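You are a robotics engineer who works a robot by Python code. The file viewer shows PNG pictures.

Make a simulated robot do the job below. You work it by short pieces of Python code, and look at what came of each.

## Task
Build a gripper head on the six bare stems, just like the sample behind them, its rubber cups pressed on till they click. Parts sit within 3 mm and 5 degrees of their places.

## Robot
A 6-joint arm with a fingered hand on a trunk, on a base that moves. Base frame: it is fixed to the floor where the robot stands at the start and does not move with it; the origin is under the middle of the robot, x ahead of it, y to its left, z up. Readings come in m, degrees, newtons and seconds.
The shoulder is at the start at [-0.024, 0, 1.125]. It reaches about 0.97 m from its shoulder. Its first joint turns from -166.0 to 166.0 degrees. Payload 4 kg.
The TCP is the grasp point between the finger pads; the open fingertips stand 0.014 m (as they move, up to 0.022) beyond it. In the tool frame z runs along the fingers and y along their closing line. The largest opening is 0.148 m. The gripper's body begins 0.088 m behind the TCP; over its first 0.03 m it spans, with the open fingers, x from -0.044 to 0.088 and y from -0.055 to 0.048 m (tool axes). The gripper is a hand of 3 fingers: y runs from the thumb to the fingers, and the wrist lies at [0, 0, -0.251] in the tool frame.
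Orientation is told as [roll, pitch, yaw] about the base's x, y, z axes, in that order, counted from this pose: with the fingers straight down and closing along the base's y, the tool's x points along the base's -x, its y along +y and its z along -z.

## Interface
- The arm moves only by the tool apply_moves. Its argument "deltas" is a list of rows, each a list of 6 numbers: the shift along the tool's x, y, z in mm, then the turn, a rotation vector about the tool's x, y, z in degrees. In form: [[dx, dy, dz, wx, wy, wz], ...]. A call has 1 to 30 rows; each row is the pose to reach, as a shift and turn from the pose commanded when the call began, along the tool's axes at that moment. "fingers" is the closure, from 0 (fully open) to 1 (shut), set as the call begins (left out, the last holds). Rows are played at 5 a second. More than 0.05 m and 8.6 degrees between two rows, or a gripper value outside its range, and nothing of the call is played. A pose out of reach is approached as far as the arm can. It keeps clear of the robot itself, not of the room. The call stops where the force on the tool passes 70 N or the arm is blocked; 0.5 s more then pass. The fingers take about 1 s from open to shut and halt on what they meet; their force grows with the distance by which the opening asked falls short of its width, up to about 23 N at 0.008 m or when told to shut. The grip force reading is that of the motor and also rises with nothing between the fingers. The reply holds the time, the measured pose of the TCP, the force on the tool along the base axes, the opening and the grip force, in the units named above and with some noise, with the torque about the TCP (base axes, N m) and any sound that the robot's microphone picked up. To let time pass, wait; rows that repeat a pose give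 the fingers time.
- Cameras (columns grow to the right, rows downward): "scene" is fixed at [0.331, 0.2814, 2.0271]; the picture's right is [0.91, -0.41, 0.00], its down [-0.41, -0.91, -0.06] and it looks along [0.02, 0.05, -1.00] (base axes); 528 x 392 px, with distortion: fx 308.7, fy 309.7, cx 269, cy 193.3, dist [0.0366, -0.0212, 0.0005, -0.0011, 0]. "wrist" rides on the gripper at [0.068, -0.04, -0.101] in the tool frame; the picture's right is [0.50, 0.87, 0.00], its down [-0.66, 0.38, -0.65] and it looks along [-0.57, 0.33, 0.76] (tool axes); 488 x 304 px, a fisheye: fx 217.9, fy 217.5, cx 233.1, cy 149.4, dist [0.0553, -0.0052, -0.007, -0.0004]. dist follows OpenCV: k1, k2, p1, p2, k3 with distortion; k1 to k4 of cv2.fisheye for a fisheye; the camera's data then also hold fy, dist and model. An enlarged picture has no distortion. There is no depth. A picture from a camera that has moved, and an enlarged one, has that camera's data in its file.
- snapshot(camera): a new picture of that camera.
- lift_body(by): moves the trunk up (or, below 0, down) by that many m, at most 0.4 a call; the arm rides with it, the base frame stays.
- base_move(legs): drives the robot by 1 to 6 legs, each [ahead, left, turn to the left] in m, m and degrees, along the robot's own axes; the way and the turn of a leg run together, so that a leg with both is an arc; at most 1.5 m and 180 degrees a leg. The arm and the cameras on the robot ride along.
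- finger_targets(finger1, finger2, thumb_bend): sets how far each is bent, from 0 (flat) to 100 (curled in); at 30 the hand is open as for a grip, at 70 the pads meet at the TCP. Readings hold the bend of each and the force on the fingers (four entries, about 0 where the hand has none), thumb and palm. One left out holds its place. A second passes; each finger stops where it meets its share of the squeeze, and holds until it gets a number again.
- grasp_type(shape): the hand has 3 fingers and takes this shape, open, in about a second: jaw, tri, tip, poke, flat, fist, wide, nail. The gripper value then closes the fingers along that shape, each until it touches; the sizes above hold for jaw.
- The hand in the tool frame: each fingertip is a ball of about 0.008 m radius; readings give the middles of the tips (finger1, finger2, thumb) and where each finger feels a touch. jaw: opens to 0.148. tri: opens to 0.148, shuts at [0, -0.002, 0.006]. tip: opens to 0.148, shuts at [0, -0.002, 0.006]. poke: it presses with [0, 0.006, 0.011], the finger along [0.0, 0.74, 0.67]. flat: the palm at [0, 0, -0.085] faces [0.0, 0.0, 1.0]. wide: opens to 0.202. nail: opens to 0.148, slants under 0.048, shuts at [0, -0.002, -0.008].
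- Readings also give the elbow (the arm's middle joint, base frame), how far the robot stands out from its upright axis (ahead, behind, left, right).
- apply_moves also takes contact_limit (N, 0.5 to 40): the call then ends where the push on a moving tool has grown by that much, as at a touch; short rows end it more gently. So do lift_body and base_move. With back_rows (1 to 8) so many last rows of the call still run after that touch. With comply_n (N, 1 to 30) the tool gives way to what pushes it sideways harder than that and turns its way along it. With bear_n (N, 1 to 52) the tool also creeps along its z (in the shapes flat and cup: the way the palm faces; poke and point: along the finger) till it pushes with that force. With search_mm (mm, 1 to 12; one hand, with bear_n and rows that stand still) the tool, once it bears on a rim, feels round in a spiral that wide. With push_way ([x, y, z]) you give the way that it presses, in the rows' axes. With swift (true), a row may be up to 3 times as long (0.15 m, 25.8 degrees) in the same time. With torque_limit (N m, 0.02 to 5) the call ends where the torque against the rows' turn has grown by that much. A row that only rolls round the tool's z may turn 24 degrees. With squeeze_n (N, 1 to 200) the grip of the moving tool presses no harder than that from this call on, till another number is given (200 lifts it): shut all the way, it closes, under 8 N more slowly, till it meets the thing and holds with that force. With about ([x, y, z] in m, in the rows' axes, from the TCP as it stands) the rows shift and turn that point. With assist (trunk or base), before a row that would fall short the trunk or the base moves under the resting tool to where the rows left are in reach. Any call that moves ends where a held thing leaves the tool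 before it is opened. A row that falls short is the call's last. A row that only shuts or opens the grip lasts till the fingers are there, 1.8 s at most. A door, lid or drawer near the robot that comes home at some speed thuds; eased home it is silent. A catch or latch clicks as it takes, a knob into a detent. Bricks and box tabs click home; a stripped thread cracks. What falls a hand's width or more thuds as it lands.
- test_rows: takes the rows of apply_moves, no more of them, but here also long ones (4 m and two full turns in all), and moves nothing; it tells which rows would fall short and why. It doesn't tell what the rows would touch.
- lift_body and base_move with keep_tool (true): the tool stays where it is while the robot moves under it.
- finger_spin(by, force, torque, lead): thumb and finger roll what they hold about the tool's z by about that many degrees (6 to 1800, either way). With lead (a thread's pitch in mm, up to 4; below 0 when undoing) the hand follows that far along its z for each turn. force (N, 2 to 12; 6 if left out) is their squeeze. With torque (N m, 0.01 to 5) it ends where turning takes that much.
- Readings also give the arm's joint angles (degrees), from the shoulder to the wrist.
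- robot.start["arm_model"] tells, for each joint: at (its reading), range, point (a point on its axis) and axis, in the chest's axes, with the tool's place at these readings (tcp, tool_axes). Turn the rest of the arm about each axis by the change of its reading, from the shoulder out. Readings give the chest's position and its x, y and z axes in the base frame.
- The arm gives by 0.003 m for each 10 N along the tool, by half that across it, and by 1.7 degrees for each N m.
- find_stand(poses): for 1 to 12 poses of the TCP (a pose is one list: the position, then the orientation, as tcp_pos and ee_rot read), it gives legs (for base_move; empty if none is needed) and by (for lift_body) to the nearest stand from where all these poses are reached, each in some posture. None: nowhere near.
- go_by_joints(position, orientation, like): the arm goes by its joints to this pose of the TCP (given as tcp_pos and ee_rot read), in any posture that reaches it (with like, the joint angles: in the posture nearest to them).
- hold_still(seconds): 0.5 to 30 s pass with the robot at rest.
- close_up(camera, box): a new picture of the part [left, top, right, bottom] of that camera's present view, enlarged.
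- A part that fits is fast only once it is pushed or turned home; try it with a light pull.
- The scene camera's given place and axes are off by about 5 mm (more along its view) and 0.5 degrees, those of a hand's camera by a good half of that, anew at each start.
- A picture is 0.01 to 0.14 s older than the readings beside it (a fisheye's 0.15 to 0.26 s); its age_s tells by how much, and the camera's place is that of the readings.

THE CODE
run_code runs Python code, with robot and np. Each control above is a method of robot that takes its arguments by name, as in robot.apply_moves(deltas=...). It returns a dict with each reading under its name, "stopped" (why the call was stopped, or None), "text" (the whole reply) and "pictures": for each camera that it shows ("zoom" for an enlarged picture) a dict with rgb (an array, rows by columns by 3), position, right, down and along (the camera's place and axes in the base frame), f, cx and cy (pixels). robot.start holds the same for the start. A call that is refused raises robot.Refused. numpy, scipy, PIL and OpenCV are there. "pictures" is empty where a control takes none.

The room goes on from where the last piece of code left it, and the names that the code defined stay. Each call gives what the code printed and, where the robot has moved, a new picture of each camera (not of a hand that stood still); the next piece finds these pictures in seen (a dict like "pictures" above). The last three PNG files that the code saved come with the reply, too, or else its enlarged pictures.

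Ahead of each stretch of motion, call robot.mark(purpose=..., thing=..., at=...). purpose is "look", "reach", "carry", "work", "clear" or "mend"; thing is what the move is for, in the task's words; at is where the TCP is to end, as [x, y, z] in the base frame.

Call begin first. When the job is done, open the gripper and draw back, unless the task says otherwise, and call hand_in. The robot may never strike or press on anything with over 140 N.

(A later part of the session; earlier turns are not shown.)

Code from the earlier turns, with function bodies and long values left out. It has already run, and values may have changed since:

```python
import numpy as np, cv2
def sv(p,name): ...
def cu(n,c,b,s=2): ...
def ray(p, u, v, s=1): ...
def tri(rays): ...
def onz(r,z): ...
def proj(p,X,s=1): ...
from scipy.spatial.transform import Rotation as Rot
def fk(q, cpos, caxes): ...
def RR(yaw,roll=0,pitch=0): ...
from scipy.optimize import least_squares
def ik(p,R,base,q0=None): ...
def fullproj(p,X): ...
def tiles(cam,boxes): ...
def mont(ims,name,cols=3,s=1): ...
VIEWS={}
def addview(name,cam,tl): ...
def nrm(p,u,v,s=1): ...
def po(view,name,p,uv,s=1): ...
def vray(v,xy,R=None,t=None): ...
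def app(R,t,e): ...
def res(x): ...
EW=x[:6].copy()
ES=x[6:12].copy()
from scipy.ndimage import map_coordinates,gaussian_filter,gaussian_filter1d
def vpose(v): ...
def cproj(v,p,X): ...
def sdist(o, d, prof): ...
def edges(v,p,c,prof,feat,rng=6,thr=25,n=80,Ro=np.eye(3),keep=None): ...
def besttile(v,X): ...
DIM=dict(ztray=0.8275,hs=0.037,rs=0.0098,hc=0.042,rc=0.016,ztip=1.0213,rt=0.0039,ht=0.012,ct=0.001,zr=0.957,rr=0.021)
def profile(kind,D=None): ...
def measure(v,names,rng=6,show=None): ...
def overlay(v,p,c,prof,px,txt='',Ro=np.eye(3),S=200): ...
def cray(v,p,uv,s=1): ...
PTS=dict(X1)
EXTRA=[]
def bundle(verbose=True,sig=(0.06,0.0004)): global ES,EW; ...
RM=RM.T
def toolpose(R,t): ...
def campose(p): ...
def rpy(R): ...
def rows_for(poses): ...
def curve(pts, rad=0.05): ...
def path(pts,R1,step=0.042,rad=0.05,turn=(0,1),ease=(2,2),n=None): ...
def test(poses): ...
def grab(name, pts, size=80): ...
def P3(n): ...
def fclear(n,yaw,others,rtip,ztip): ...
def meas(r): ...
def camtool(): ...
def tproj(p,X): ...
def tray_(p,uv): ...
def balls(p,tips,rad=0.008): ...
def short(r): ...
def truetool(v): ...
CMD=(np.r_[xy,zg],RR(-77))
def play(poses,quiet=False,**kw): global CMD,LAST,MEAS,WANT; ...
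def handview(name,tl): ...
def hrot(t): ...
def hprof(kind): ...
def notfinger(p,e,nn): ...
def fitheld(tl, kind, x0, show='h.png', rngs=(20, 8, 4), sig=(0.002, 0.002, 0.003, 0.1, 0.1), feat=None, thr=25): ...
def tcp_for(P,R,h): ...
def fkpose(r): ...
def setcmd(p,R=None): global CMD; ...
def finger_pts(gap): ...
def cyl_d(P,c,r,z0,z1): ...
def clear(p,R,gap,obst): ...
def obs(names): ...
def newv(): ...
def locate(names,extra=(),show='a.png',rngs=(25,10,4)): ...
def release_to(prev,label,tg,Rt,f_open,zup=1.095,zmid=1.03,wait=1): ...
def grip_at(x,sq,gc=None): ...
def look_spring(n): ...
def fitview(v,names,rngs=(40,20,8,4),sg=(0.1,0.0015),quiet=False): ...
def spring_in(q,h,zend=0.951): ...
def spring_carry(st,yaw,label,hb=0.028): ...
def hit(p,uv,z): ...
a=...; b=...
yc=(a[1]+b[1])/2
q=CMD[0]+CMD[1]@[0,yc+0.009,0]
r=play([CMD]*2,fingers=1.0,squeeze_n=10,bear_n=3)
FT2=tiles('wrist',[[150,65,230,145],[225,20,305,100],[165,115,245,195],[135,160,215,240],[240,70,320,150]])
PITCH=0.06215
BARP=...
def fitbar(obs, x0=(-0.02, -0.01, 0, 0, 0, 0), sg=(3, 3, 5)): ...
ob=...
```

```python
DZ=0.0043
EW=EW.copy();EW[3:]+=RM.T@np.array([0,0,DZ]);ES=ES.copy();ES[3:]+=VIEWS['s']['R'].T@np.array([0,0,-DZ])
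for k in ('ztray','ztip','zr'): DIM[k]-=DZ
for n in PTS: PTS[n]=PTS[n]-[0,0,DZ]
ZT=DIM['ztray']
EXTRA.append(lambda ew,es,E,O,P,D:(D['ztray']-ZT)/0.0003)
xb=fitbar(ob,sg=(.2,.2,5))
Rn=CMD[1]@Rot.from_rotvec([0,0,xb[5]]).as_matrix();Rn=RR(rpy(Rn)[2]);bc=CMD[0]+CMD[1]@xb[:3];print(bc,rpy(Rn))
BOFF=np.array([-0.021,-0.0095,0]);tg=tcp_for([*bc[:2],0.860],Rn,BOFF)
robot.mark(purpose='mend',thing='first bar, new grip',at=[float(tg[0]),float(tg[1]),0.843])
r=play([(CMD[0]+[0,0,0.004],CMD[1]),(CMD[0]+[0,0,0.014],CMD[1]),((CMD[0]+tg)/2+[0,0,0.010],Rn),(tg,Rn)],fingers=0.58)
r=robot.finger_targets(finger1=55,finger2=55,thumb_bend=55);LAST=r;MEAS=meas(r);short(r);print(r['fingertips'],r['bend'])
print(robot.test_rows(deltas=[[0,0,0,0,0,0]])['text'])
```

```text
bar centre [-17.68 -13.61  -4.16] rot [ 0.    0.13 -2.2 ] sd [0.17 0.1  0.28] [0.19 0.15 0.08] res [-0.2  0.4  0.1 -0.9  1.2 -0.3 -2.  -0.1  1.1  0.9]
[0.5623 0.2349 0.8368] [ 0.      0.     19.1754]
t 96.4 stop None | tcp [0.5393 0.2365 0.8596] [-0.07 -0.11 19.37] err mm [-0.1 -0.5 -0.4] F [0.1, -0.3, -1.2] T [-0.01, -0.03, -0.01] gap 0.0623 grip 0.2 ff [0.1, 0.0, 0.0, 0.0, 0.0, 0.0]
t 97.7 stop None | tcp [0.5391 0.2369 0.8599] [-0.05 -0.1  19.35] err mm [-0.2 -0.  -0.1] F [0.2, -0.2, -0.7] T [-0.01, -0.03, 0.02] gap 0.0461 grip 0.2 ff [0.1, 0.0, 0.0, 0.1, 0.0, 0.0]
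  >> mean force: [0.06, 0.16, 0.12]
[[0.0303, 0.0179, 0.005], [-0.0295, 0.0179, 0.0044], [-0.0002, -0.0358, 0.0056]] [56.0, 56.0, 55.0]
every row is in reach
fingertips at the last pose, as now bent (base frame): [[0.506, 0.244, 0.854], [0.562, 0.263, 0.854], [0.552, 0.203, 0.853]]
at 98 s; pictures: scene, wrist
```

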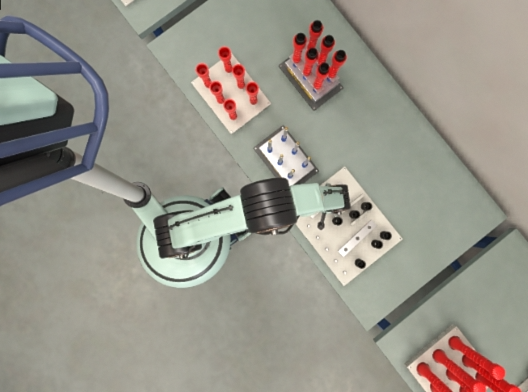

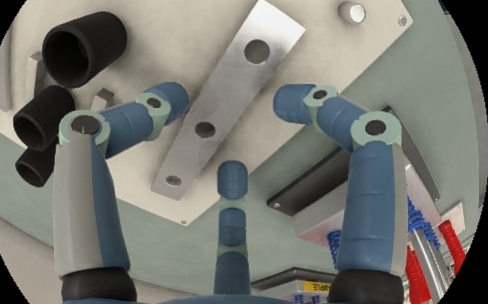

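```python
src=r'''
def bar_tiles(x,size=80):
    Rr=Rot.from_rotvec(x[3:]).as_matrix();R,t=camtool();base=dict(seen['wrist']);base.update(position=t,right=R[:,0],down=R[:,1],along=R[:,2])
    bx=[]
    for c in (0.07,0.0,-0.068):
        u=fullproj(base,x[:3]+Rr@[c,0,0])[0];s=size+(20 if c>0 else 0)
        a=int(np.clip(u[0]-s/2,0,488-s));b=int(np.clip(u[1]-s/2,0,304-s));bx.append([a,b,a+s,b+s])
    return tiles('wrist',bx)
an=np.linspace(0,2*np.pi,40,endpoint=False)
BM_=[np.stack([c+0.007*np.cos(an),0.007*np.sin(an),0*an],1) for c in (PITCH,0,-PITCH)];BN_=[np.stack([np.cos(an),np.sin(an),0*an],1)]*3
l=np.linspace(-0.085,0.085,60);w=np.linspace(-0.013,0.013,12)
for sgn in (1,-1):
    BM_+=[np.stack([l,0*l+sgn*0.015,0*l],1),np.stack([0*w+sgn*0.088,w,0*w],1)];BN_+=[np.tile([0,sgn,0],(60,1)),np.tile([sgn,0,0],(12,1))]
BID=np.concatenate([[i]*len(m) for i,m in enumerate(BM_)]);BM_=np.concatenate(BM_);BN_=np.concatenate(BN_)
def bar_draw(tl,x,name,pts=None):
    Rr=Rot.from_rotvec(x[3:]).as_matrix();ims=[]
    for i,p in enumerate(tl):
        im=p['rgb'].copy()
        for u in tproj(p,x[:3]+BM_@Rr.T):
            if abs(u).max()<2000: cv2.circle(im,tuple(np.round(u*16).astype(int)),20,(0,255,0),-1,cv2.LINE_AA,4)
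        ims.append(im)
    mont(ims,name,3)
def bar_auto(tl,x0,rngs=(14,7,4),sg=(3,3,5),show='b.png'):
    x=np.array(x0,float)
    G=[gaussian_filter(p['rgb'].astype(float),(0.9,0.9,0)) for p in tl]
    for rng in rngs:
        Rr=Rot.from_rotvec(x[3:]).as_matrix();obs=[]
        for p,g in zip(tl,G):
            U=tproj(p,x[:3]+BM_@Rr.T);Tg=tproj(p,x[:3]+(BM_+1e-4*np.cross(BN_,[0,0,1]))@Rr.T)-U;Tg/=np.linalg.norm(Tg,axis=1)[:,None];N=np.c_[-Tg[:,1],Tg[:,0]]
            ss=np.arange(-rng-2,rng+2.01,.5);I=[];E=[]
            for i in range(len(U)):
                L=U[i]+ss[:,None]*N[i]
                if L.min()<3 or L.max()>484: continue
                c=np.stack([np.mean([map_coordinates(g[...,k],[L[:,1]+o*Tg[i,1],L[:,0]+o*Tg[i,0]],order=1) for o in(-2,0,2)],0) for k in range(3)],1)
                if (c[:,2]-c[:,0]).max()>14: continue
                df=np.linalg.norm(gaussian_filter1d(c,1.5,axis=0,order=1),axis=1);k=4+np.argmax(df[4:-4])
                if df[k]<2 or k in(4,len(ss)-5): continue
                I.append(i);E.append(L[k])
            if I: obs.append((p,np.array(I),np.array(E),N[I]))
        fs=max(1.5,rng/3)
        def f(y):
            Q=Rot.from_rotvec(y[3:]).as_matrix()
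            r=np.concatenate([((tproj(p,y[:3]+BM_[I]@Q.T)-E)*N).sum(1) for p,I,E,N in obs])/fs
            return np.r_[np.sign(r)*np.sqrt(np.log1p(r*r))*.5,np.degrees(y[3:])/sg]
        s=least_squares(f,x,x_scale=0.001);x=s.x
    print('bar centre',(x[:3]*1000).round(2),'rot',np.degrees(x[3:]).round(2),'n',len(s.fun),'med',np.median(np.abs(s.fun)).round(2))
    if show: bar_draw(tl,x,show)
    return x
'''
exec(src);open('lib5.py','w').write(src)
x0=np.array([-0.021,-0.0095,0.023,0,0,0]);BT=bar_tiles(x0);xb=bar_auto(BT,x0,sg=(.3,.3,5))
```

```text
bar centre [-20.71  -9.37  22.97] rot [ 0.07 -0.04  0.71] n 234 med 0.15
at 98 s; pictures: b.png
```

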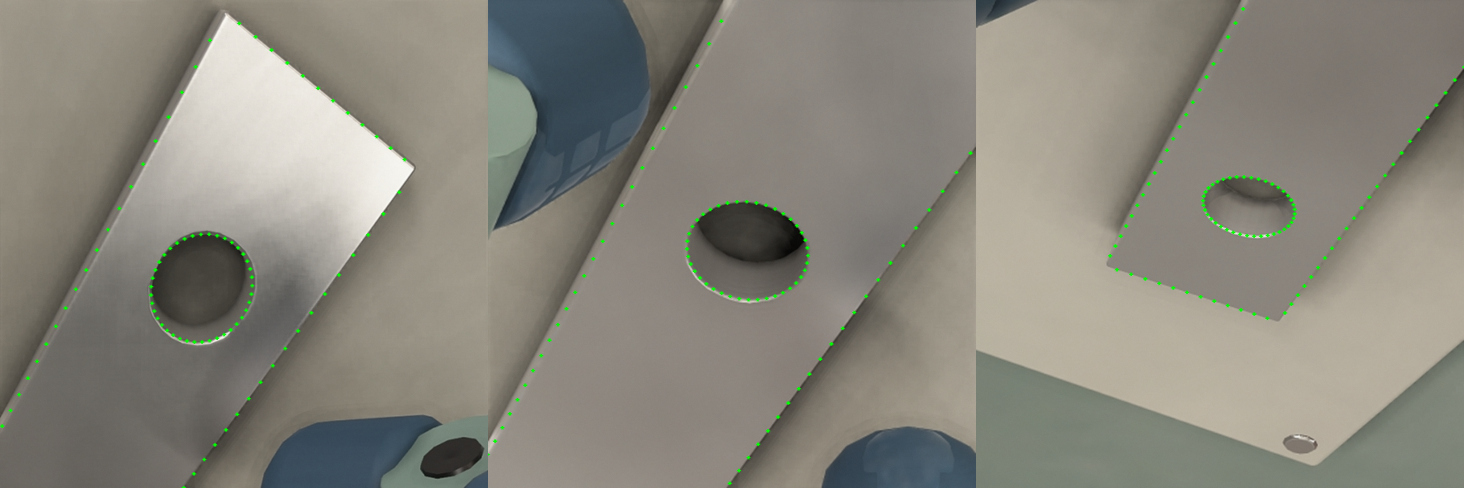

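```python
Rn=CMD[1]@Rot.from_rotvec([0,0,xb[5]]).as_matrix();q=CMD[0].copy()
r=play([(q+[0,0,-k],Rn) for k in (0.005,0.010,0.014,0.017,0.019,0.021)],contact_limit=4,squeeze_n=12);print(r['fingertips'],r['bend'])
CMD=(CMD[0],Rn)
```

```text
t 99.4 stop stopped in row 6: the force on the tool changed by as much as was asked; the commanded pose now lies on the row's line, as far along as the tool got | tcp [0.5395 0.2368 0.8434] [-0.05 -0.12 18.88] err mm [ 0.1 -0.1  4.4] F [0.8, 0.0, 0.4] T [0.01, -0.05, 0.01] gap 0.0476 grip 0.1 ff [0.3, 0.5, 0.0, 0.0, 0.0, 0.1]
  >> touch: [-, [-0.0299, 0.0184, 0.0151], -] / stopped in row 6: the force on the tool changed by as much as was asked; the commanded pose now lies on the row's line, as far along as the tool got
[[0.0321, 0.0179, 0.0061], [-0.0312, 0.0177, 0.0061], [-0.0002, -0.0358, 0.0056]] [55.0, 55.0, 55.0]
at 99 s; pictures: scene, wrist
```

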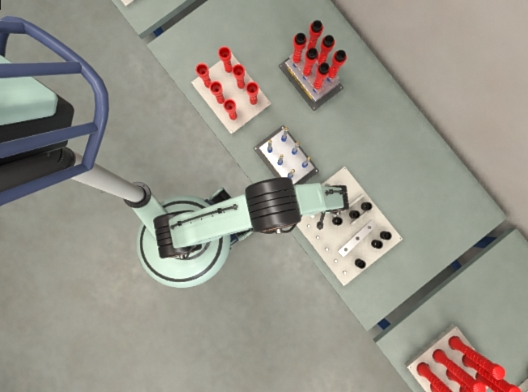

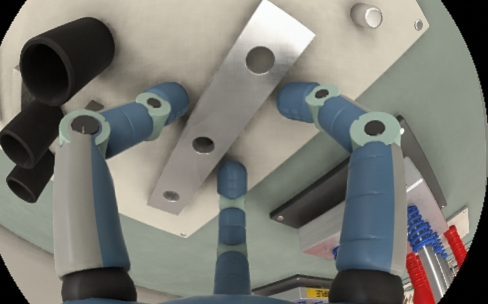

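```python
r=robot.finger_targets(thumb_bend=70);LAST=r;MEAS=meas(r);short(r);print(r['fingertips'],r['bend'])
x0=np.array([-0.021,-0.006,0.007,0,0,0]);BT=bar_tiles(x0);xb=bar_auto(BT,x0,rngs=(25,14,7,4),sg=(1,1,5))
```

```text
t 100.6 stop None | tcp [0.5398 0.2357 0.8473] [-0.76 -0.16 18.8 ] err mm [ 0.4 -1.3  8.3] F [1.5, -2.8, 8.2] T [-0.27, -0.05, -0.03] gap 0.0379 grip 5.8 ff [0.8, 0.1, 0.0, 0.0, 9.8, 0.1]
  >> mean force: [0.87, -2.07, 5.88] / touch: [[0.0312, 0.0129, 0.011], -, [0.0007, -0.0272, 0.0185]]
[[0.0321, 0.0179, 0.0061], [-0.0319, 0.0179, 0.0061], [-0.0004, -0.0253, 0.0111]] [55.0, 55.0, 66.0]
bar centre [-20.79  -4.45  10.6 ] rot [0.12 0.22 1.74] n 213 med 0.16
at 101 s; pictures: scene, wrist, b.png
```

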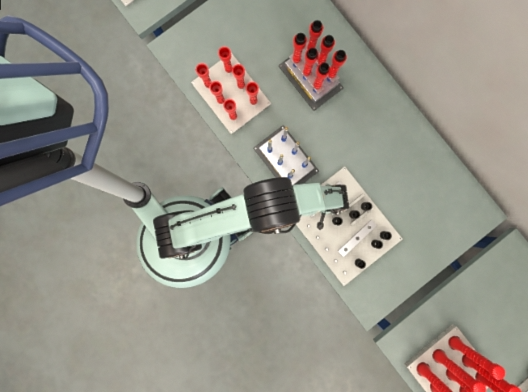

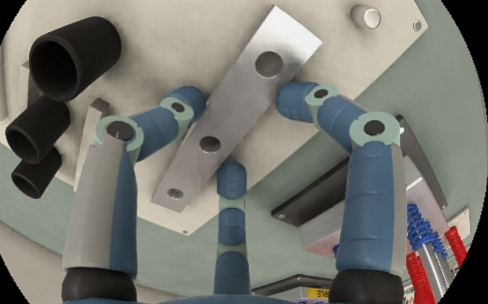

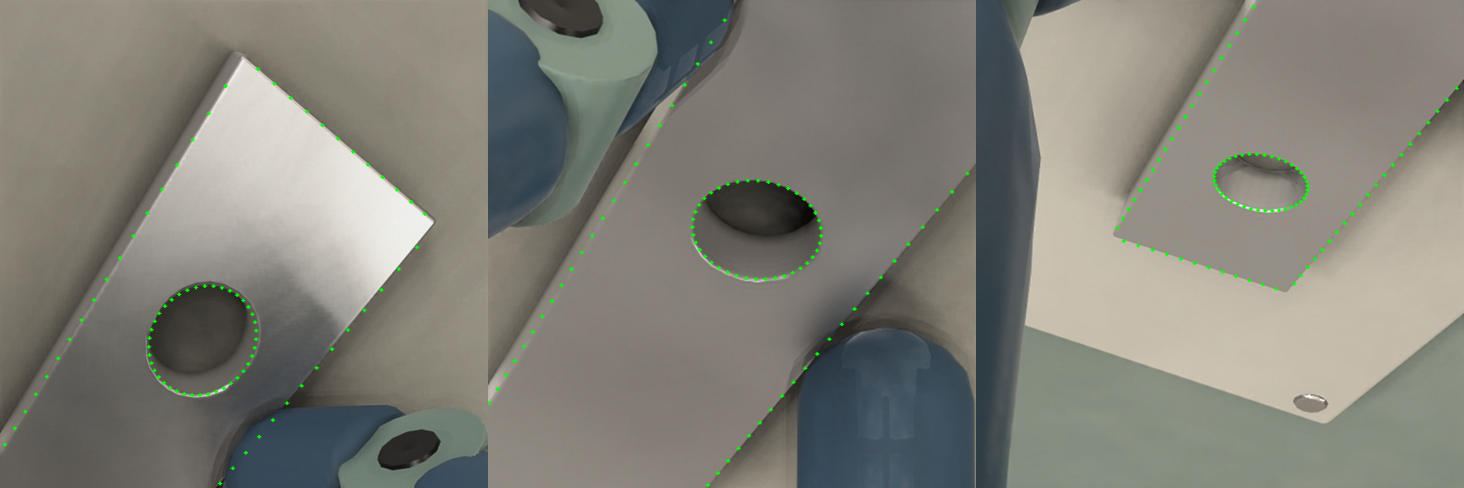

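```python
r=robot.finger_targets(thumb_bend=62);LAST=r;MEAS=meas(r);short(r);print(r['fingertips'],r['bend'])
x0=np.array([-0.021,-0.005,0.008,0,0,0.01]);BT=bar_tiles(x0);xb=bar_auto(BT,x0,rngs=(25,14,7,4),sg=(1,1,5))
```

```text
t 102.0 stop None | tcp [0.5394 0.2359 0.8474] [-0.68 -0.14 18.76] err mm [ 0.  -1.   8.4] F [-0.5, -1.6, 10.8] T [-0.42, -0.09, -0.06] gap 0.0436 grip 6.0 ff [0.0, 0.0, 0.1, 0.0, 10.9, 0.0]
  >> mean force: [-0.05, -0.23, 7.08] / touch: [-, -, [0.0017, -0.035, 0.0192]]
[[0.0321, 0.0179, 0.0061], [-0.0316, 0.0179, 0.0052], [-0.0008, -0.0306, 0.0108]] [55.0, 55.0, 63.0]
bar centre [-21.02  -4.46   9.68] rot [ 0.21  0.07 -0.03] n 216 med 0.15
at 102 s; pictures: scene, wrist, b.png
```

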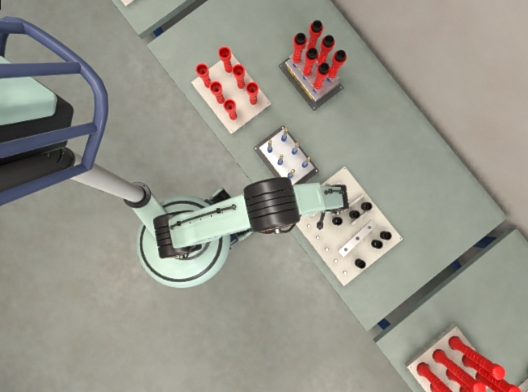

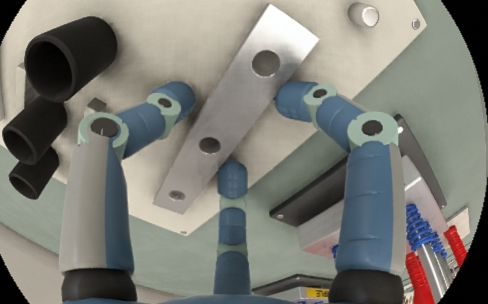

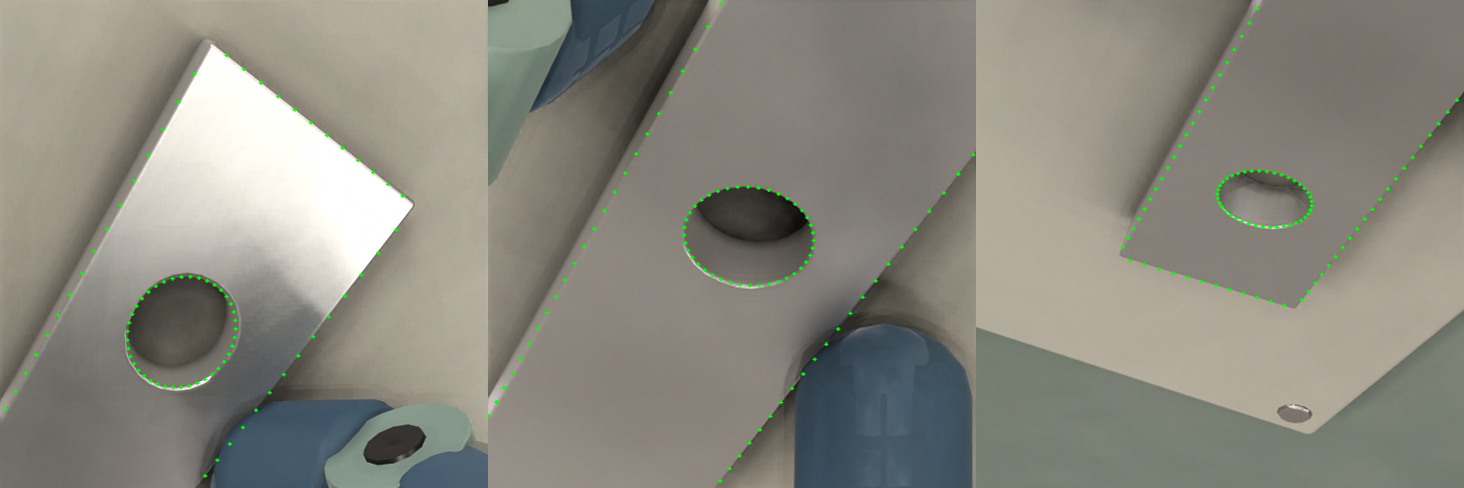

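```python
def ft(**kw):
    global LAST,MEAS
    r=robot.finger_targets(**kw);LAST=r;a=meas(r);MEAS=((a[0]+np.array(r['tcp_pos']))/2,a[1]);short(r);print('  tips',r['fingertips'],r['bend']);return r
r=ft(thumb_bend=57)
```

```text
t 103.3 stop None | tcp [0.5392 0.2371 0.8438] [-0.52 -0.06 18.87] err mm [-0.2  0.2  4.8] F [-0.9, 0.8, 5.9] T [-0.22, -0.06, -0.01] gap 0.0626 grip 2.1 ff [0.0, 0.0, 0.1, 0.1, 4.9, 0.0]
  >> mean force: [-0.22, 0.0, 6.19] / touch: [-, -, [0.0012, -0.0581, 0.0167]]
  tips [[0.0321, 0.0179, 0.0061], [-0.0316, 0.0179, 0.0052], [-0.0002, -0.0534, 0.0105]] [55.0, 55.0, 52.0]
at 103 s; pictures: scene, wrist
```

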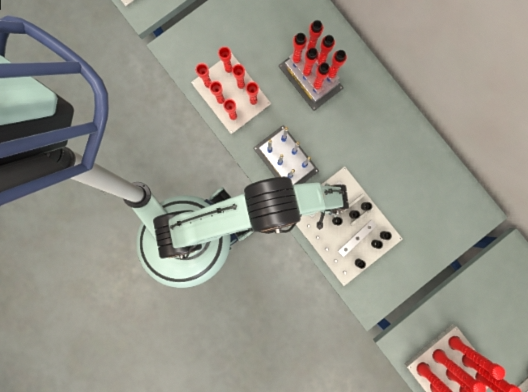

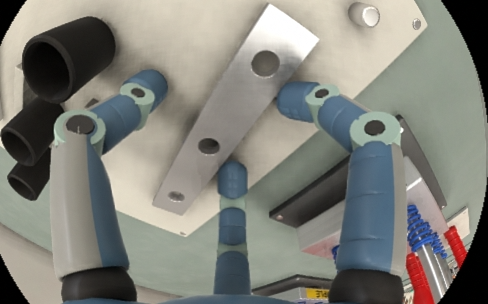

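```python
print(robot.test_rows(deltas=[[0,0,0,0,0,0]])['text'],MEAS[0])
print(LAST['text'])
FT3=tiles('wrist',[[100,55,180,135],[40,85,120,165]]);mont(FT3,'a.png',2)
```

```text
every row is in reach
fingertips at the last pose, as now bent (base frame): [[0.505, 0.244, 0.837], [0.563, 0.264, 0.837], [0.557, 0.187, 0.833]] [0.5392 0.2371 0.8438]
time_s: 103.3
tcp_pos: [0.5399, 0.2366, 0.8435]
ee_rot: [-0.4, -0.1, 18.8]
ft_force: [-0.9, 0.8, 5.9]
mean force: [-0.22, 0.0, 6.19]
wrist_torque: [-0.22, -0.06, -0.01]
finger_gap: 0.0626
grip_force: 2.1
shape: fingers
bend: [55.0, 55.0, 52.0]
finger forces: [0.0, 0.0, 0.1, 0.1, 4.9, 0.0]
fingertips: [[0.0321, 0.0179, 0.0061], [-0.0316, 0.0179, 0.0052], [-0.0002, -0.0534, 0.0105]]
touch: [-, -, [0.0012, -0.0581, 0.0167]]
joint angles: [25.3, 34.3, 0.0, 110.8, 6.3, 27.9, -126.2]
elbow: [0.3501, 0.2952, 1.3833]
trunk travel left (down, up): [-0.275, 0.042]
robot x, y, heading: [0.1033, 0.3384, 13.5]
stands out: [0.466, 0.278, 0.355, 0.279]
chest position: [0.0496, 0.3304, 1.1302]
chest axes: [[0.9649, 0.2272, -0.132], [-0.2292, 0.9734, -0.0002], [0.1285, 0.0305, 0.9912]]
at 103 s; pictures: scene, wrist, a.png
```

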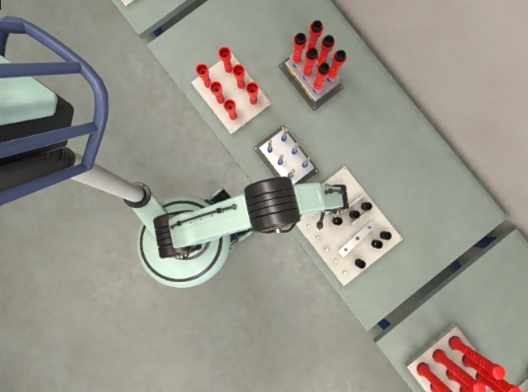

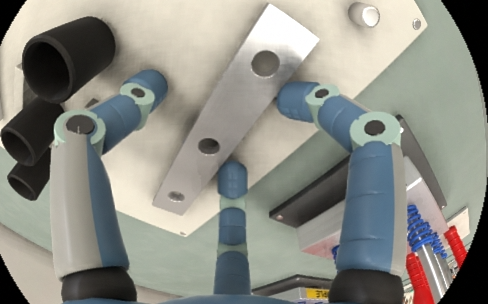

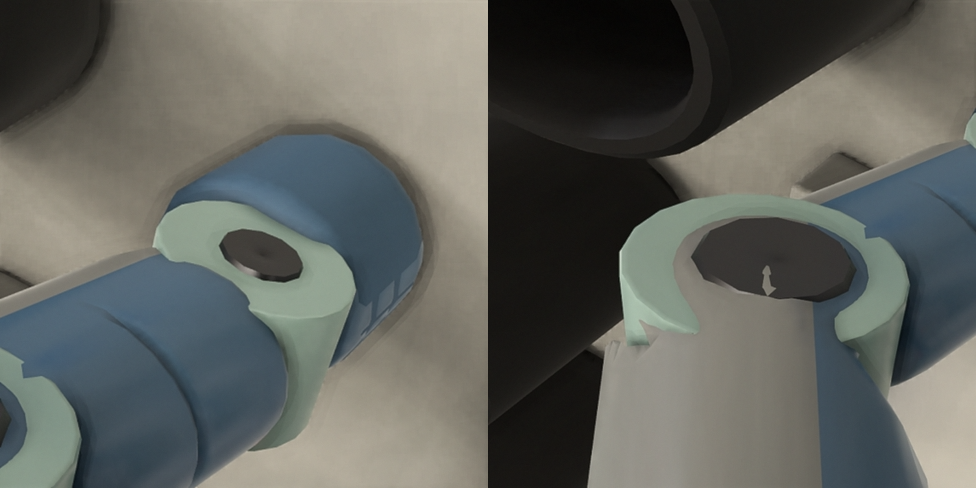

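```python
q=CMD[0].copy();print(q)
r=play([(q+[0,0,0.005],CMD[1])]*4);print(r['fingertips'],r['bend'])
print(robot.test_rows(deltas=[[0,0,0,0,0,0]])['text'])
x0=np.array([-0.021,-0.005,0.011,0,0,0.0]);BT=bar_tiles(x0);xb=bar_auto(BT,x0,rngs=(25,14,7,4),sg=(1,1,5))
```

```text
[0.5395 0.2368 0.8434]
t 104.3 stop None | tcp [0.5389 0.2365 0.848 ] [-0.   -0.08 18.9 ] err mm [-0.6 -0.3 -0.5] F [-0.3, -0.9, -0.2] T [0.0, 0.01, 0.01] gap 0.0563 grip 0.1 ff [0.0, 0.0, 0.1, 0.0, 0.0, 0.0]
  >> mean force: [0.2, 0.0, 0.51]
[[0.0321, 0.0179, 0.0061], [-0.0316, 0.0179, 0.0052], [0.0003, -0.0468, 0.0107]] [55.0, 55.0, 57.0]
every row is in reach
fingertips at the last pose, as now bent (base frame): [[0.505, 0.244, 0.842], [0.563, 0.264, 0.842], [0.554, 0.193, 0.837]]
bar centre [-21.74  -4.57  11.7 ] rot [0.5  0.   0.03] n 225 med 0.14
at 104 s; pictures: scene, wrist, b.png
```

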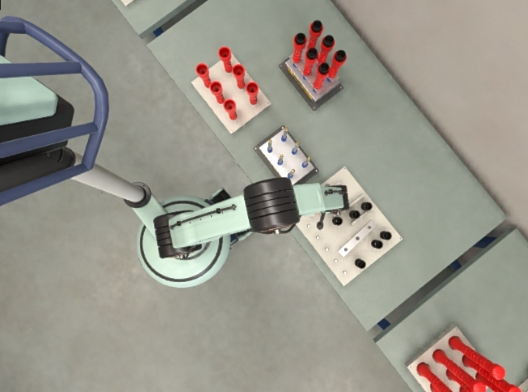

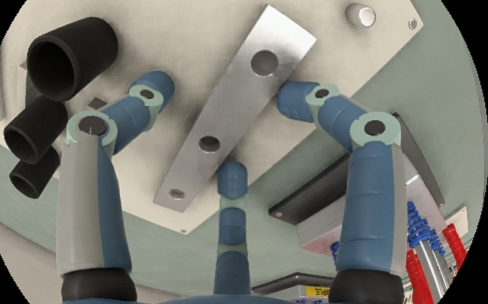

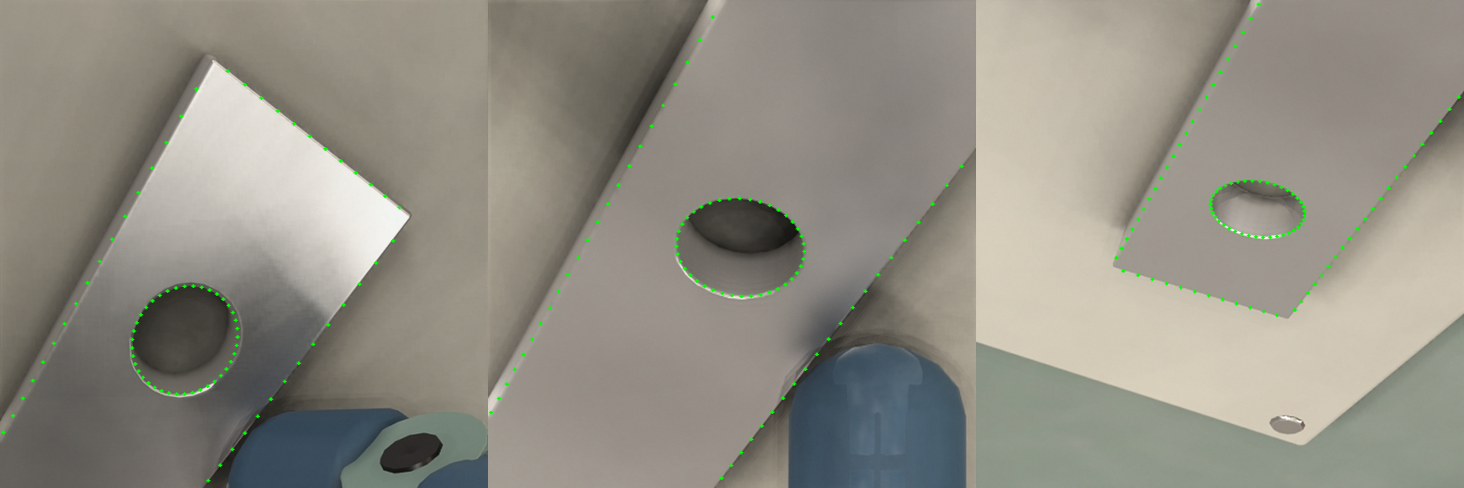

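```python
p_now=MEAS[0].copy();bc=p_now+CMD[1]@xb[:3];Rn=CMD[1].copy();print(bc)
setcmd(p_now)
BOFF=np.array([-0.021,-0.0086,0]);tg=tcp_for([*bc[:2],0.856],Rn,BOFF)
robot.mark(purpose='mend',thing='first bar, new grip',at=[float(tg[0]),float(tg[1]),0.844])
r=play(path([[*p_now[:2],0.875],[*tg[:2],0.90]],Rn,step=0.02,rad=0.01,ease=(1,1.5)))
r=robot.grasp_type(shape='jaw');print(r['fingertips'],r['bend'])
r=play(path([tg],Rn,step=0.009,ease=(3,2)),fingers=0.64);print(r['fingertips'],r['bend'])
print(robot.test_rows(deltas=[[0,0,0,0,0,0]])['text'])
x0=np.array([-0.021,-0.0086,0.019,0,0,0.0]);BT=bar_tiles(x0);xb=bar_auto(BT,x0,rngs=(25,14,7,4),sg=(.3,.3,5))
```

```text
[0.5609 0.2391 0.8363]
t 105.5 stop None | tcp [0.5393 0.2416 0.9005] [-0.1  -0.08 18.85] err mm [1.  1.  0.5] F [-0.1, -0.5, -0.2] T [-0.01, 0.0, 0.01] gap 0.0563 grip 0.0 ff [0.1, 0.0, 0.0, 0.1, 0.0, 0.0]
[[0.0698, 0.0394, 0.0056], [-0.0705, 0.0396, 0.0059], [-0.0005, -0.0802, 0.0062]] [31.0, 31.0, 32.0]
t 108.3 stop None | tcp [0.5383 0.2405 0.8562] [ 0.02 -0.08 18.91] err mm [ 0.  -0.1  0.2] F [-0.5, -0.7, -0.2] T [-0.02, 0.01, 0.02] gap 0.0558 grip 3.5 ff [0.1, 0.0, 0.0, 0.0, 0.1, 0.1]
[[0.0274, 0.0152, 0.0065], [-0.0281, 0.0157, 0.0061], [0.0003, -0.0392, 0.006]] [57.0, 57.0, 54.0]
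every row is in reach
fingertips at the last pose, as now bent (base frame): [[0.508, 0.247, 0.85], [0.561, 0.265, 0.85], [0.552, 0.204, 0.85]]
bar centre [-20.2   -8.14  20.15] rot [ 0.08 -0.05  0.09] n 237 med 0.18
at 108 s; pictures: scene, wrist, b.png
```

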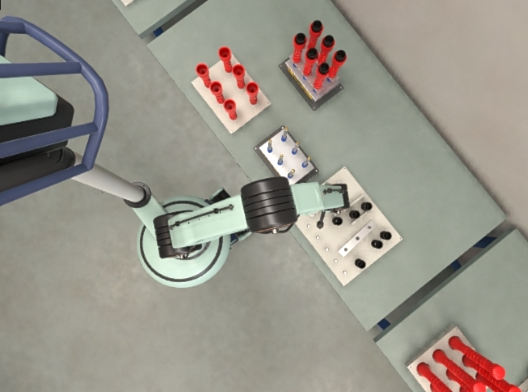

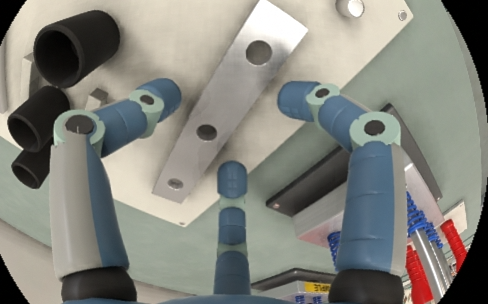

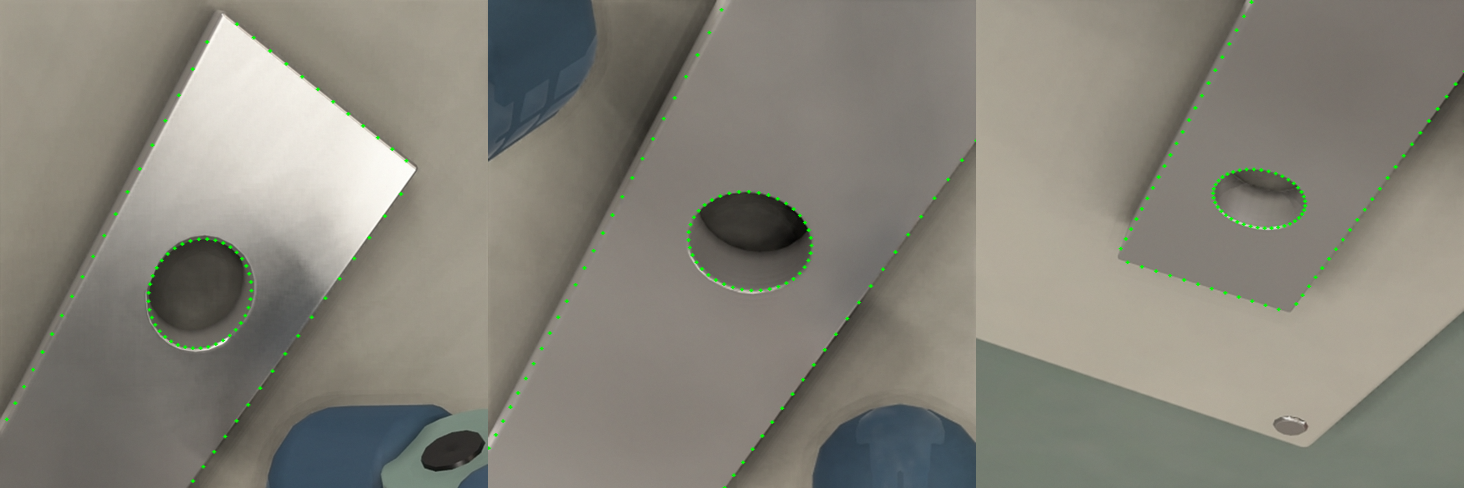

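```python
q=CMD[0]+CMD[1]@[0,0.001,0]
r=play([(q+[0,0,-k],CMD[1]) for k in (0.001,0.003,0.006,0.009,0.011,0.0118)],contact_limit=3);print(r['fingertips'],r['bend'])
x0=np.array([-0.020,-0.009,0.008,0,0,0.0]);BT=bar_tiles(x0);xb=bar_auto(BT,x0,rngs=(25,14,7,4),sg=(.3,.3,5))
```

```text
t 109.7 stop None | tcp [0.5382 0.2417 0.8456] [-0.07 -0.01 18.91] err mm [0.2 0.2 1.4] F [-0.2, -0.1, 0.8] T [-0.02, 0.01, -0.03] gap 0.0524 grip 0.0 ff [0.0, 0.1, 0.0, 0.0, 0.0, 0.1]
[[0.0288, 0.0169, 0.0061], [-0.0287, 0.0173, 0.0064], [0.0004, -0.0356, 0.0053]] [56.0, 56.0, 55.0]
bar centre [-20.36  -9.39   9.55] rot [ 0.1  -0.07  0.03] n 231 med 0.2
at 110 s; pictures: scene, wrist, b.png
```

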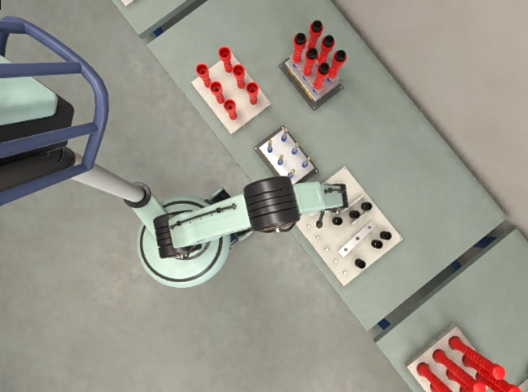

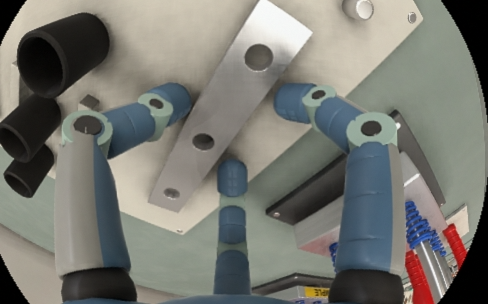

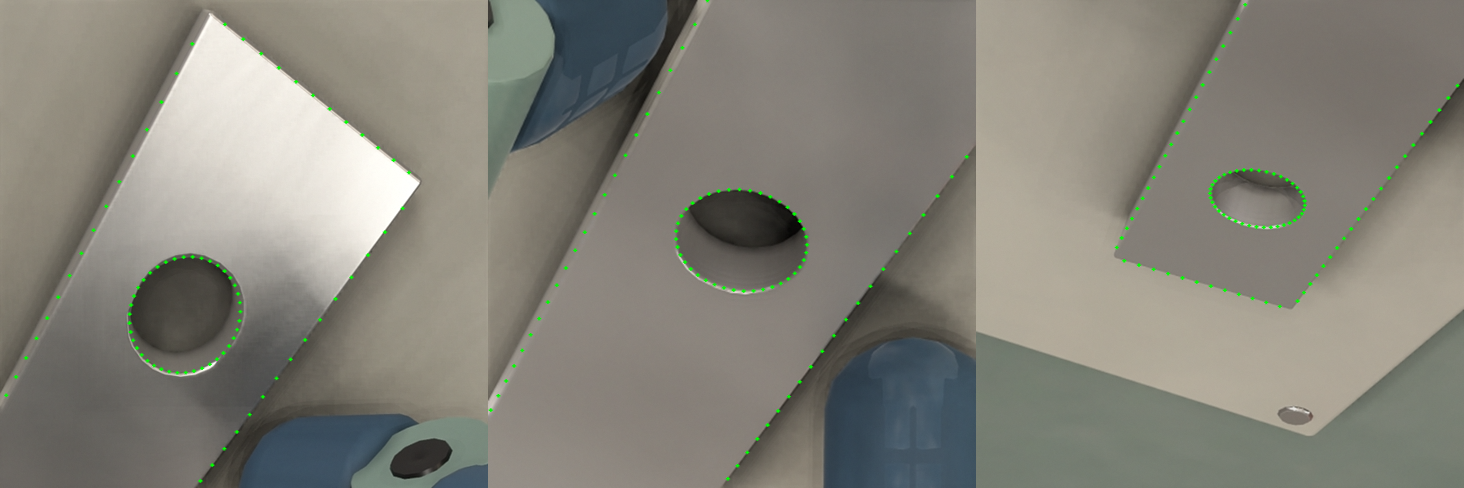

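```python
q=CMD[0]+[0,0,-0.0013]
r=play([(q,CMD[1])]*7,fingers=0.77,squeeze_n=7.5);print(r['fingertips'],r['bend'])
x0=np.array([-0.020,-0.009,0.008,0,0,0.0]);BT=bar_tiles(x0);xb=bar_auto(BT,x0,rngs=(25,14,7,4),sg=(1,1,5))
```

```text
t 111.2 stop None | tcp [0.5379 0.2415 0.8451] [-0.09 -0.03 18.84] err mm [-0.1 -0.   2.2] F [-0.3, -1.1, 3.5] T [-0.03, 0.0, 0.0] gap 0.0381 grip 4.9 ff [2.9, 1.8, 0.0, 0.1, 4.0, 0.0]
  >> mean force: [-0.09, -0.24, 2.12] / touch: [[0.0175, 0.0068, 0.0099], [-0.0155, 0.007, 0.01], [-0.0005, -0.023, 0.009]]
[[0.0174, 0.0121, 0.0034], [-0.0167, 0.0127, 0.0039], [0.0003, -0.0284, 0.006]] [64.0, 64.0, 59.0]
bar centre [-20.69  -8.15   8.51] rot [ 0.62 -0.02  0.64] n 208 med 0.2
at 111 s; pictures: scene, wrist, b.png
```

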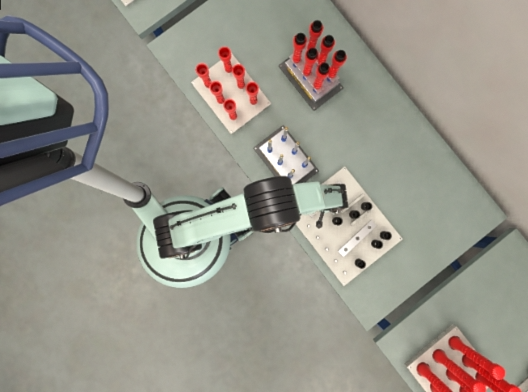

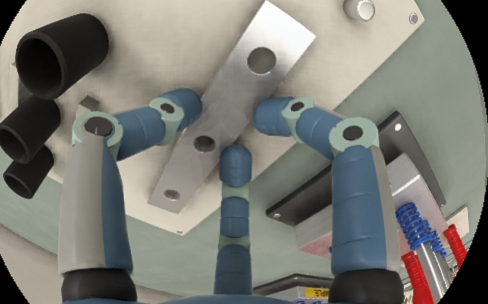

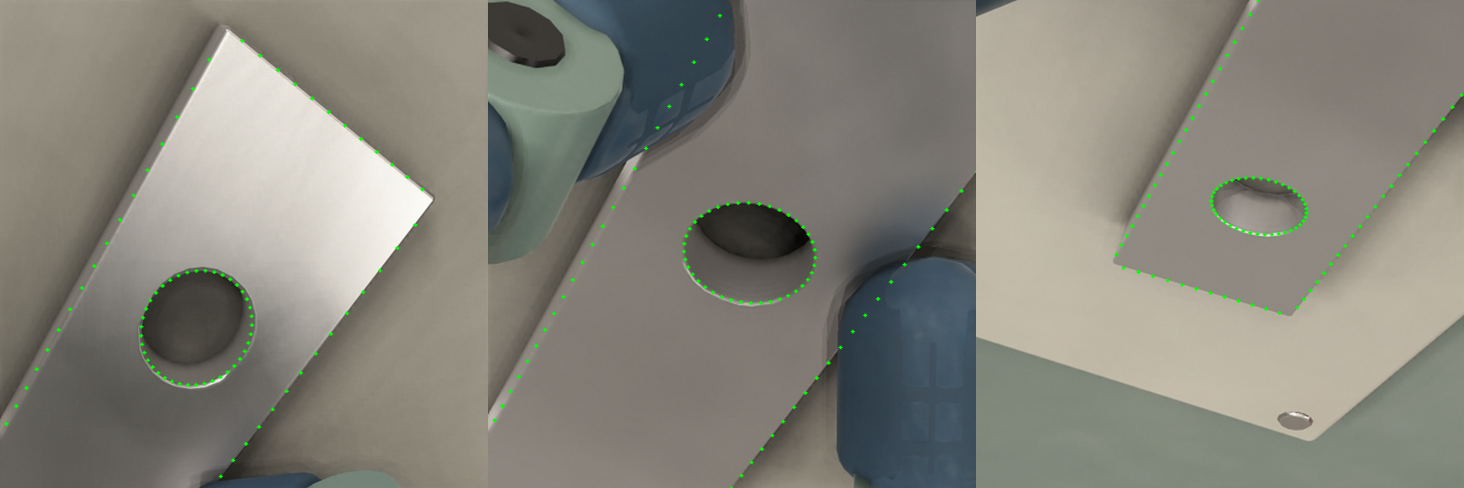

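```python
q=CMD[0].copy()
r=play([(q,CMD[1])]*2+[(q+[0,0,k],CMD[1]) for k in (0.002,0.005,0.009,0.009,0.009)],fingers=0.85,squeeze_n=11);print(r['fingertips'],r['bend'])
BT=bar_tiles(xb);xb2=bar_auto(BT,xb,rngs=(25,14,7,4),sg=(3,3,5))
```

```text
t 113.0 stop stopped in row 7: the held thing left the tool; the commanded pose is now the measured one | tcp [0.5385 0.2423 0.8522] [-0.08 -0.08 18.88] err mm [0.5 0.8 0.3] F [0.3, 0.2, 0.6] T [-0.01, 0.01, -0.01] gap 0.0258 grip 11.0 ff [0.0, 0.0, 0.0, 0.1, 0.0, 0.0]
  >> mean force: [0.09, -0.83, 0.3] / stopped in row 7: the held thing left the tool; the commanded pose is now the measured one
[[0.0159, 0.009, 0.0053], [-0.015, 0.0093, 0.005], [0.0005, -0.0197, 0.005]] [65.0, 65.0, 62.0]
bar centre [-20.38  -9.94  14.  ] rot [ 1.1  -1.58  0.85] n 156 med 0.23
at 113 s; pictures: scene, wrist, b.png
```

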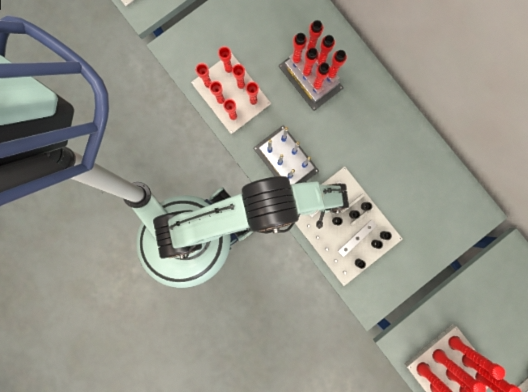

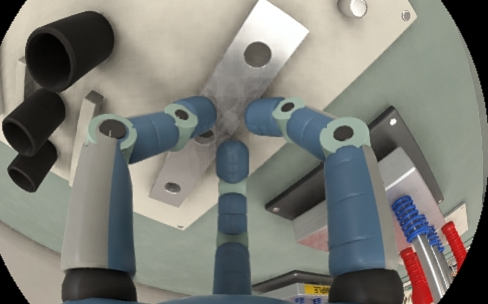

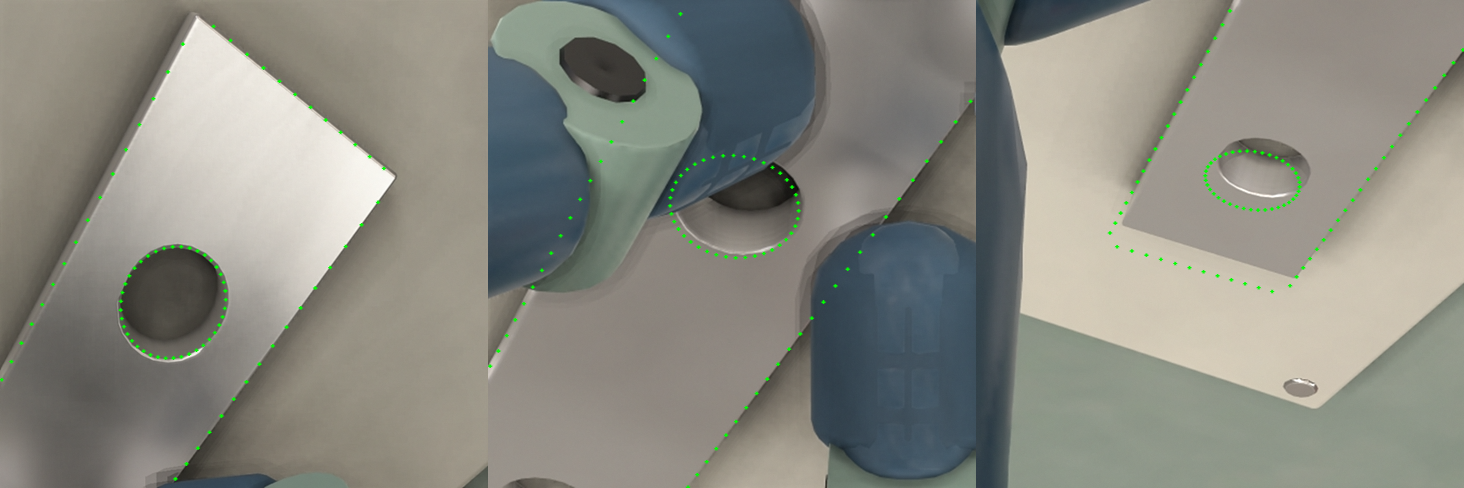

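```python
x0=np.array([-0.0205,-0.0095,0.016,0,0,0.01]);BT=bar_tiles(x0);xb=bar_auto(BT,x0,rngs=(20,12,7,4),sg=(.2,.2,5),show='a.png')
bc=CMD[0]+CMD[1]@xb[:3];Rn=RR(rpy(CMD[1]@Rot.from_rotvec([0,0,xb[5]]).as_matrix())[2]);print(bc,rpy(Rn))
BOFF=np.array([0,-0.0086,0]);tg=tcp_for([*bc[:2],0.855],Rn,BOFF)
robot.mark(purpose='mend',thing='first bar, new grip at its middle',at=[float(tg[0]),float(tg[1]),0.843])
a=CMD[0].copy()
r=play([(a+[0,0,0.003],CMD[1])]+[(a+(tg-a)*s+[0,0,0.003*(1-s)],Rn) for s in (.1,.3,.55,.8,.95,1)],fingers=0.64,squeeze_n=12);print(r['fingertips'],r['bend'])
x0=np.array([0,-0.0086,0.019,0,0,0.0]);BT=bar_tiles(x0);xb=bar_auto(BT,x0,rngs=(25,14,7,4),sg=(.2,.2,5))
```

```text
bar centre [-20.49  -9.47  15.45] rot [ 0.03 -0.01  0.34] n 211 med 0.17
[0.5609 0.24   0.8368] [ 0.      0.     18.5379]
t 114.7 stop None | tcp [0.5575 0.2477 0.855 ] [-0.05 -0.02 18.31] err mm [-0.7 -0.5  0. ] F [0.2, -1.6, -0.3] T [0.0, -0.02, -0.03] gap 0.0523 grip 0.0 ff [0.0, 0.1, 0.1, 0.1, 0.0, 0.0]
[[0.0296, 0.0168, 0.0057], [-0.0305, 0.0166, 0.0056], [-0.0006, -0.0345, 0.006]] [56.0, 56.0, 56.0]
bar centre [-2.09 -9.06 18.46] rot [ 0.04 -0.03 -0.21] n 220 med 0.16
at 115 s; pictures: scene, wrist, a.png, b.png
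```

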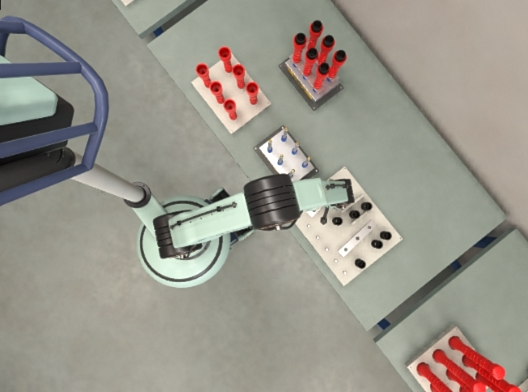

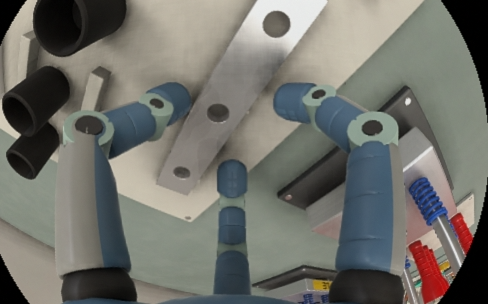

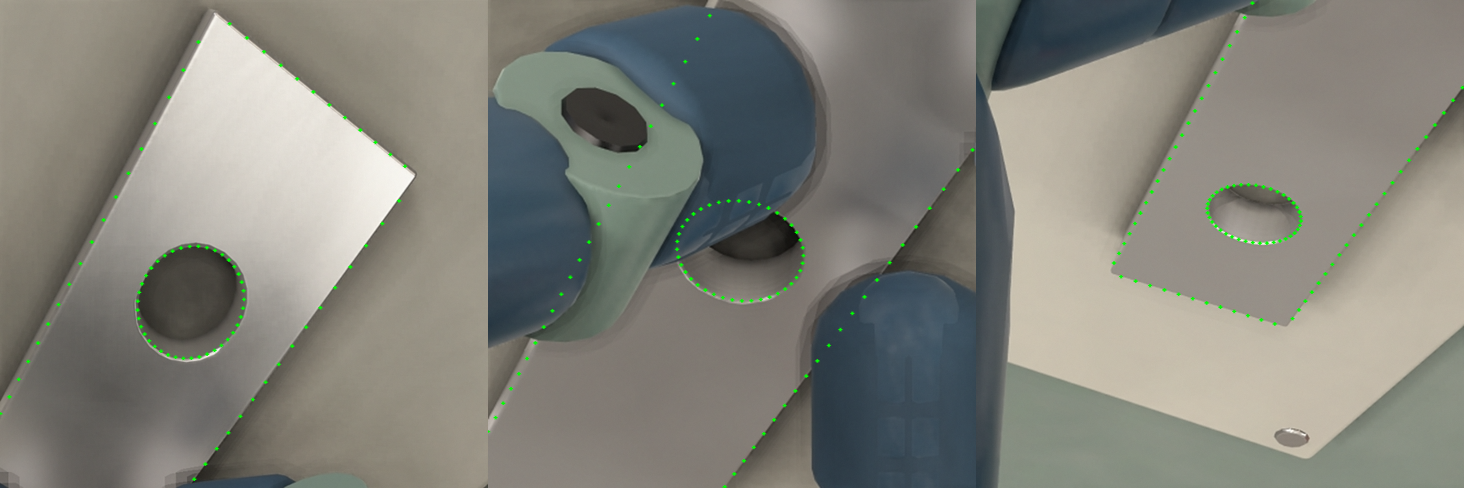

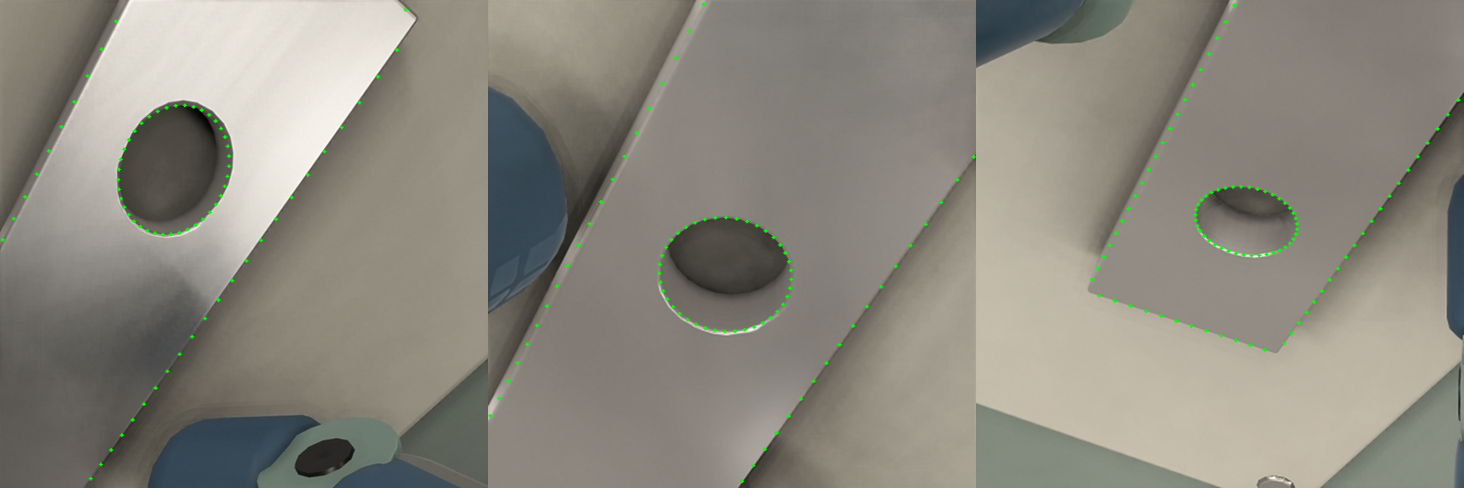

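```python
q=CMD[0]+CMD[1]@[-0.001,0,0]
r=play([(q+[0,0,-k],CMD[1]) for k in (0.004,0.009,0.012,0.0137,0.0148,0.0148,0.0148)],contact_limit=12);print(r['fingertips'],r['bend'])
x0=np.array([-0.001,-0.009,0.006,0,0,0.0]);BT=bar_tiles(x0);xb=bar_auto(BT,x0,rngs=(25,14,7,4),sg=(.2,.2,5),show=None)
```

```text
t 116.2 stop None | tcp [0.5579 0.248  0.8428] [-0.21 -0.07 18.31] err mm [-1.2 -0.5  2.6] F [-1.4, 0.3, 8.7] T [0.04, 0.11, 0.04] gap 0.0533 grip 0.0 ff [4.6, 2.7, 0.0, 0.0, 1.4, 0.0]
  >> mean force: [-0.8, 0.37, 8.13] / touch: [[0.0292, 0.0177, 0.0144], [-0.0279, 0.0179, 0.0152], [0.0001, -0.0369, 0.0153]]
[[0.0296, 0.0168, 0.0057], [-0.0305, 0.0166, 0.0056], [-0.0006, -0.0345, 0.006]] [56.0, 56.0, 56.0]
bar centre [ 0.33 -8.76  6.4 ] rot [ 0.04 -0.04 -0.28] n 206 med 0.15
at 116 s; pictures: scene, wrist, 384_zoom.png, 385_zoom.png, 386_zoom.png
```

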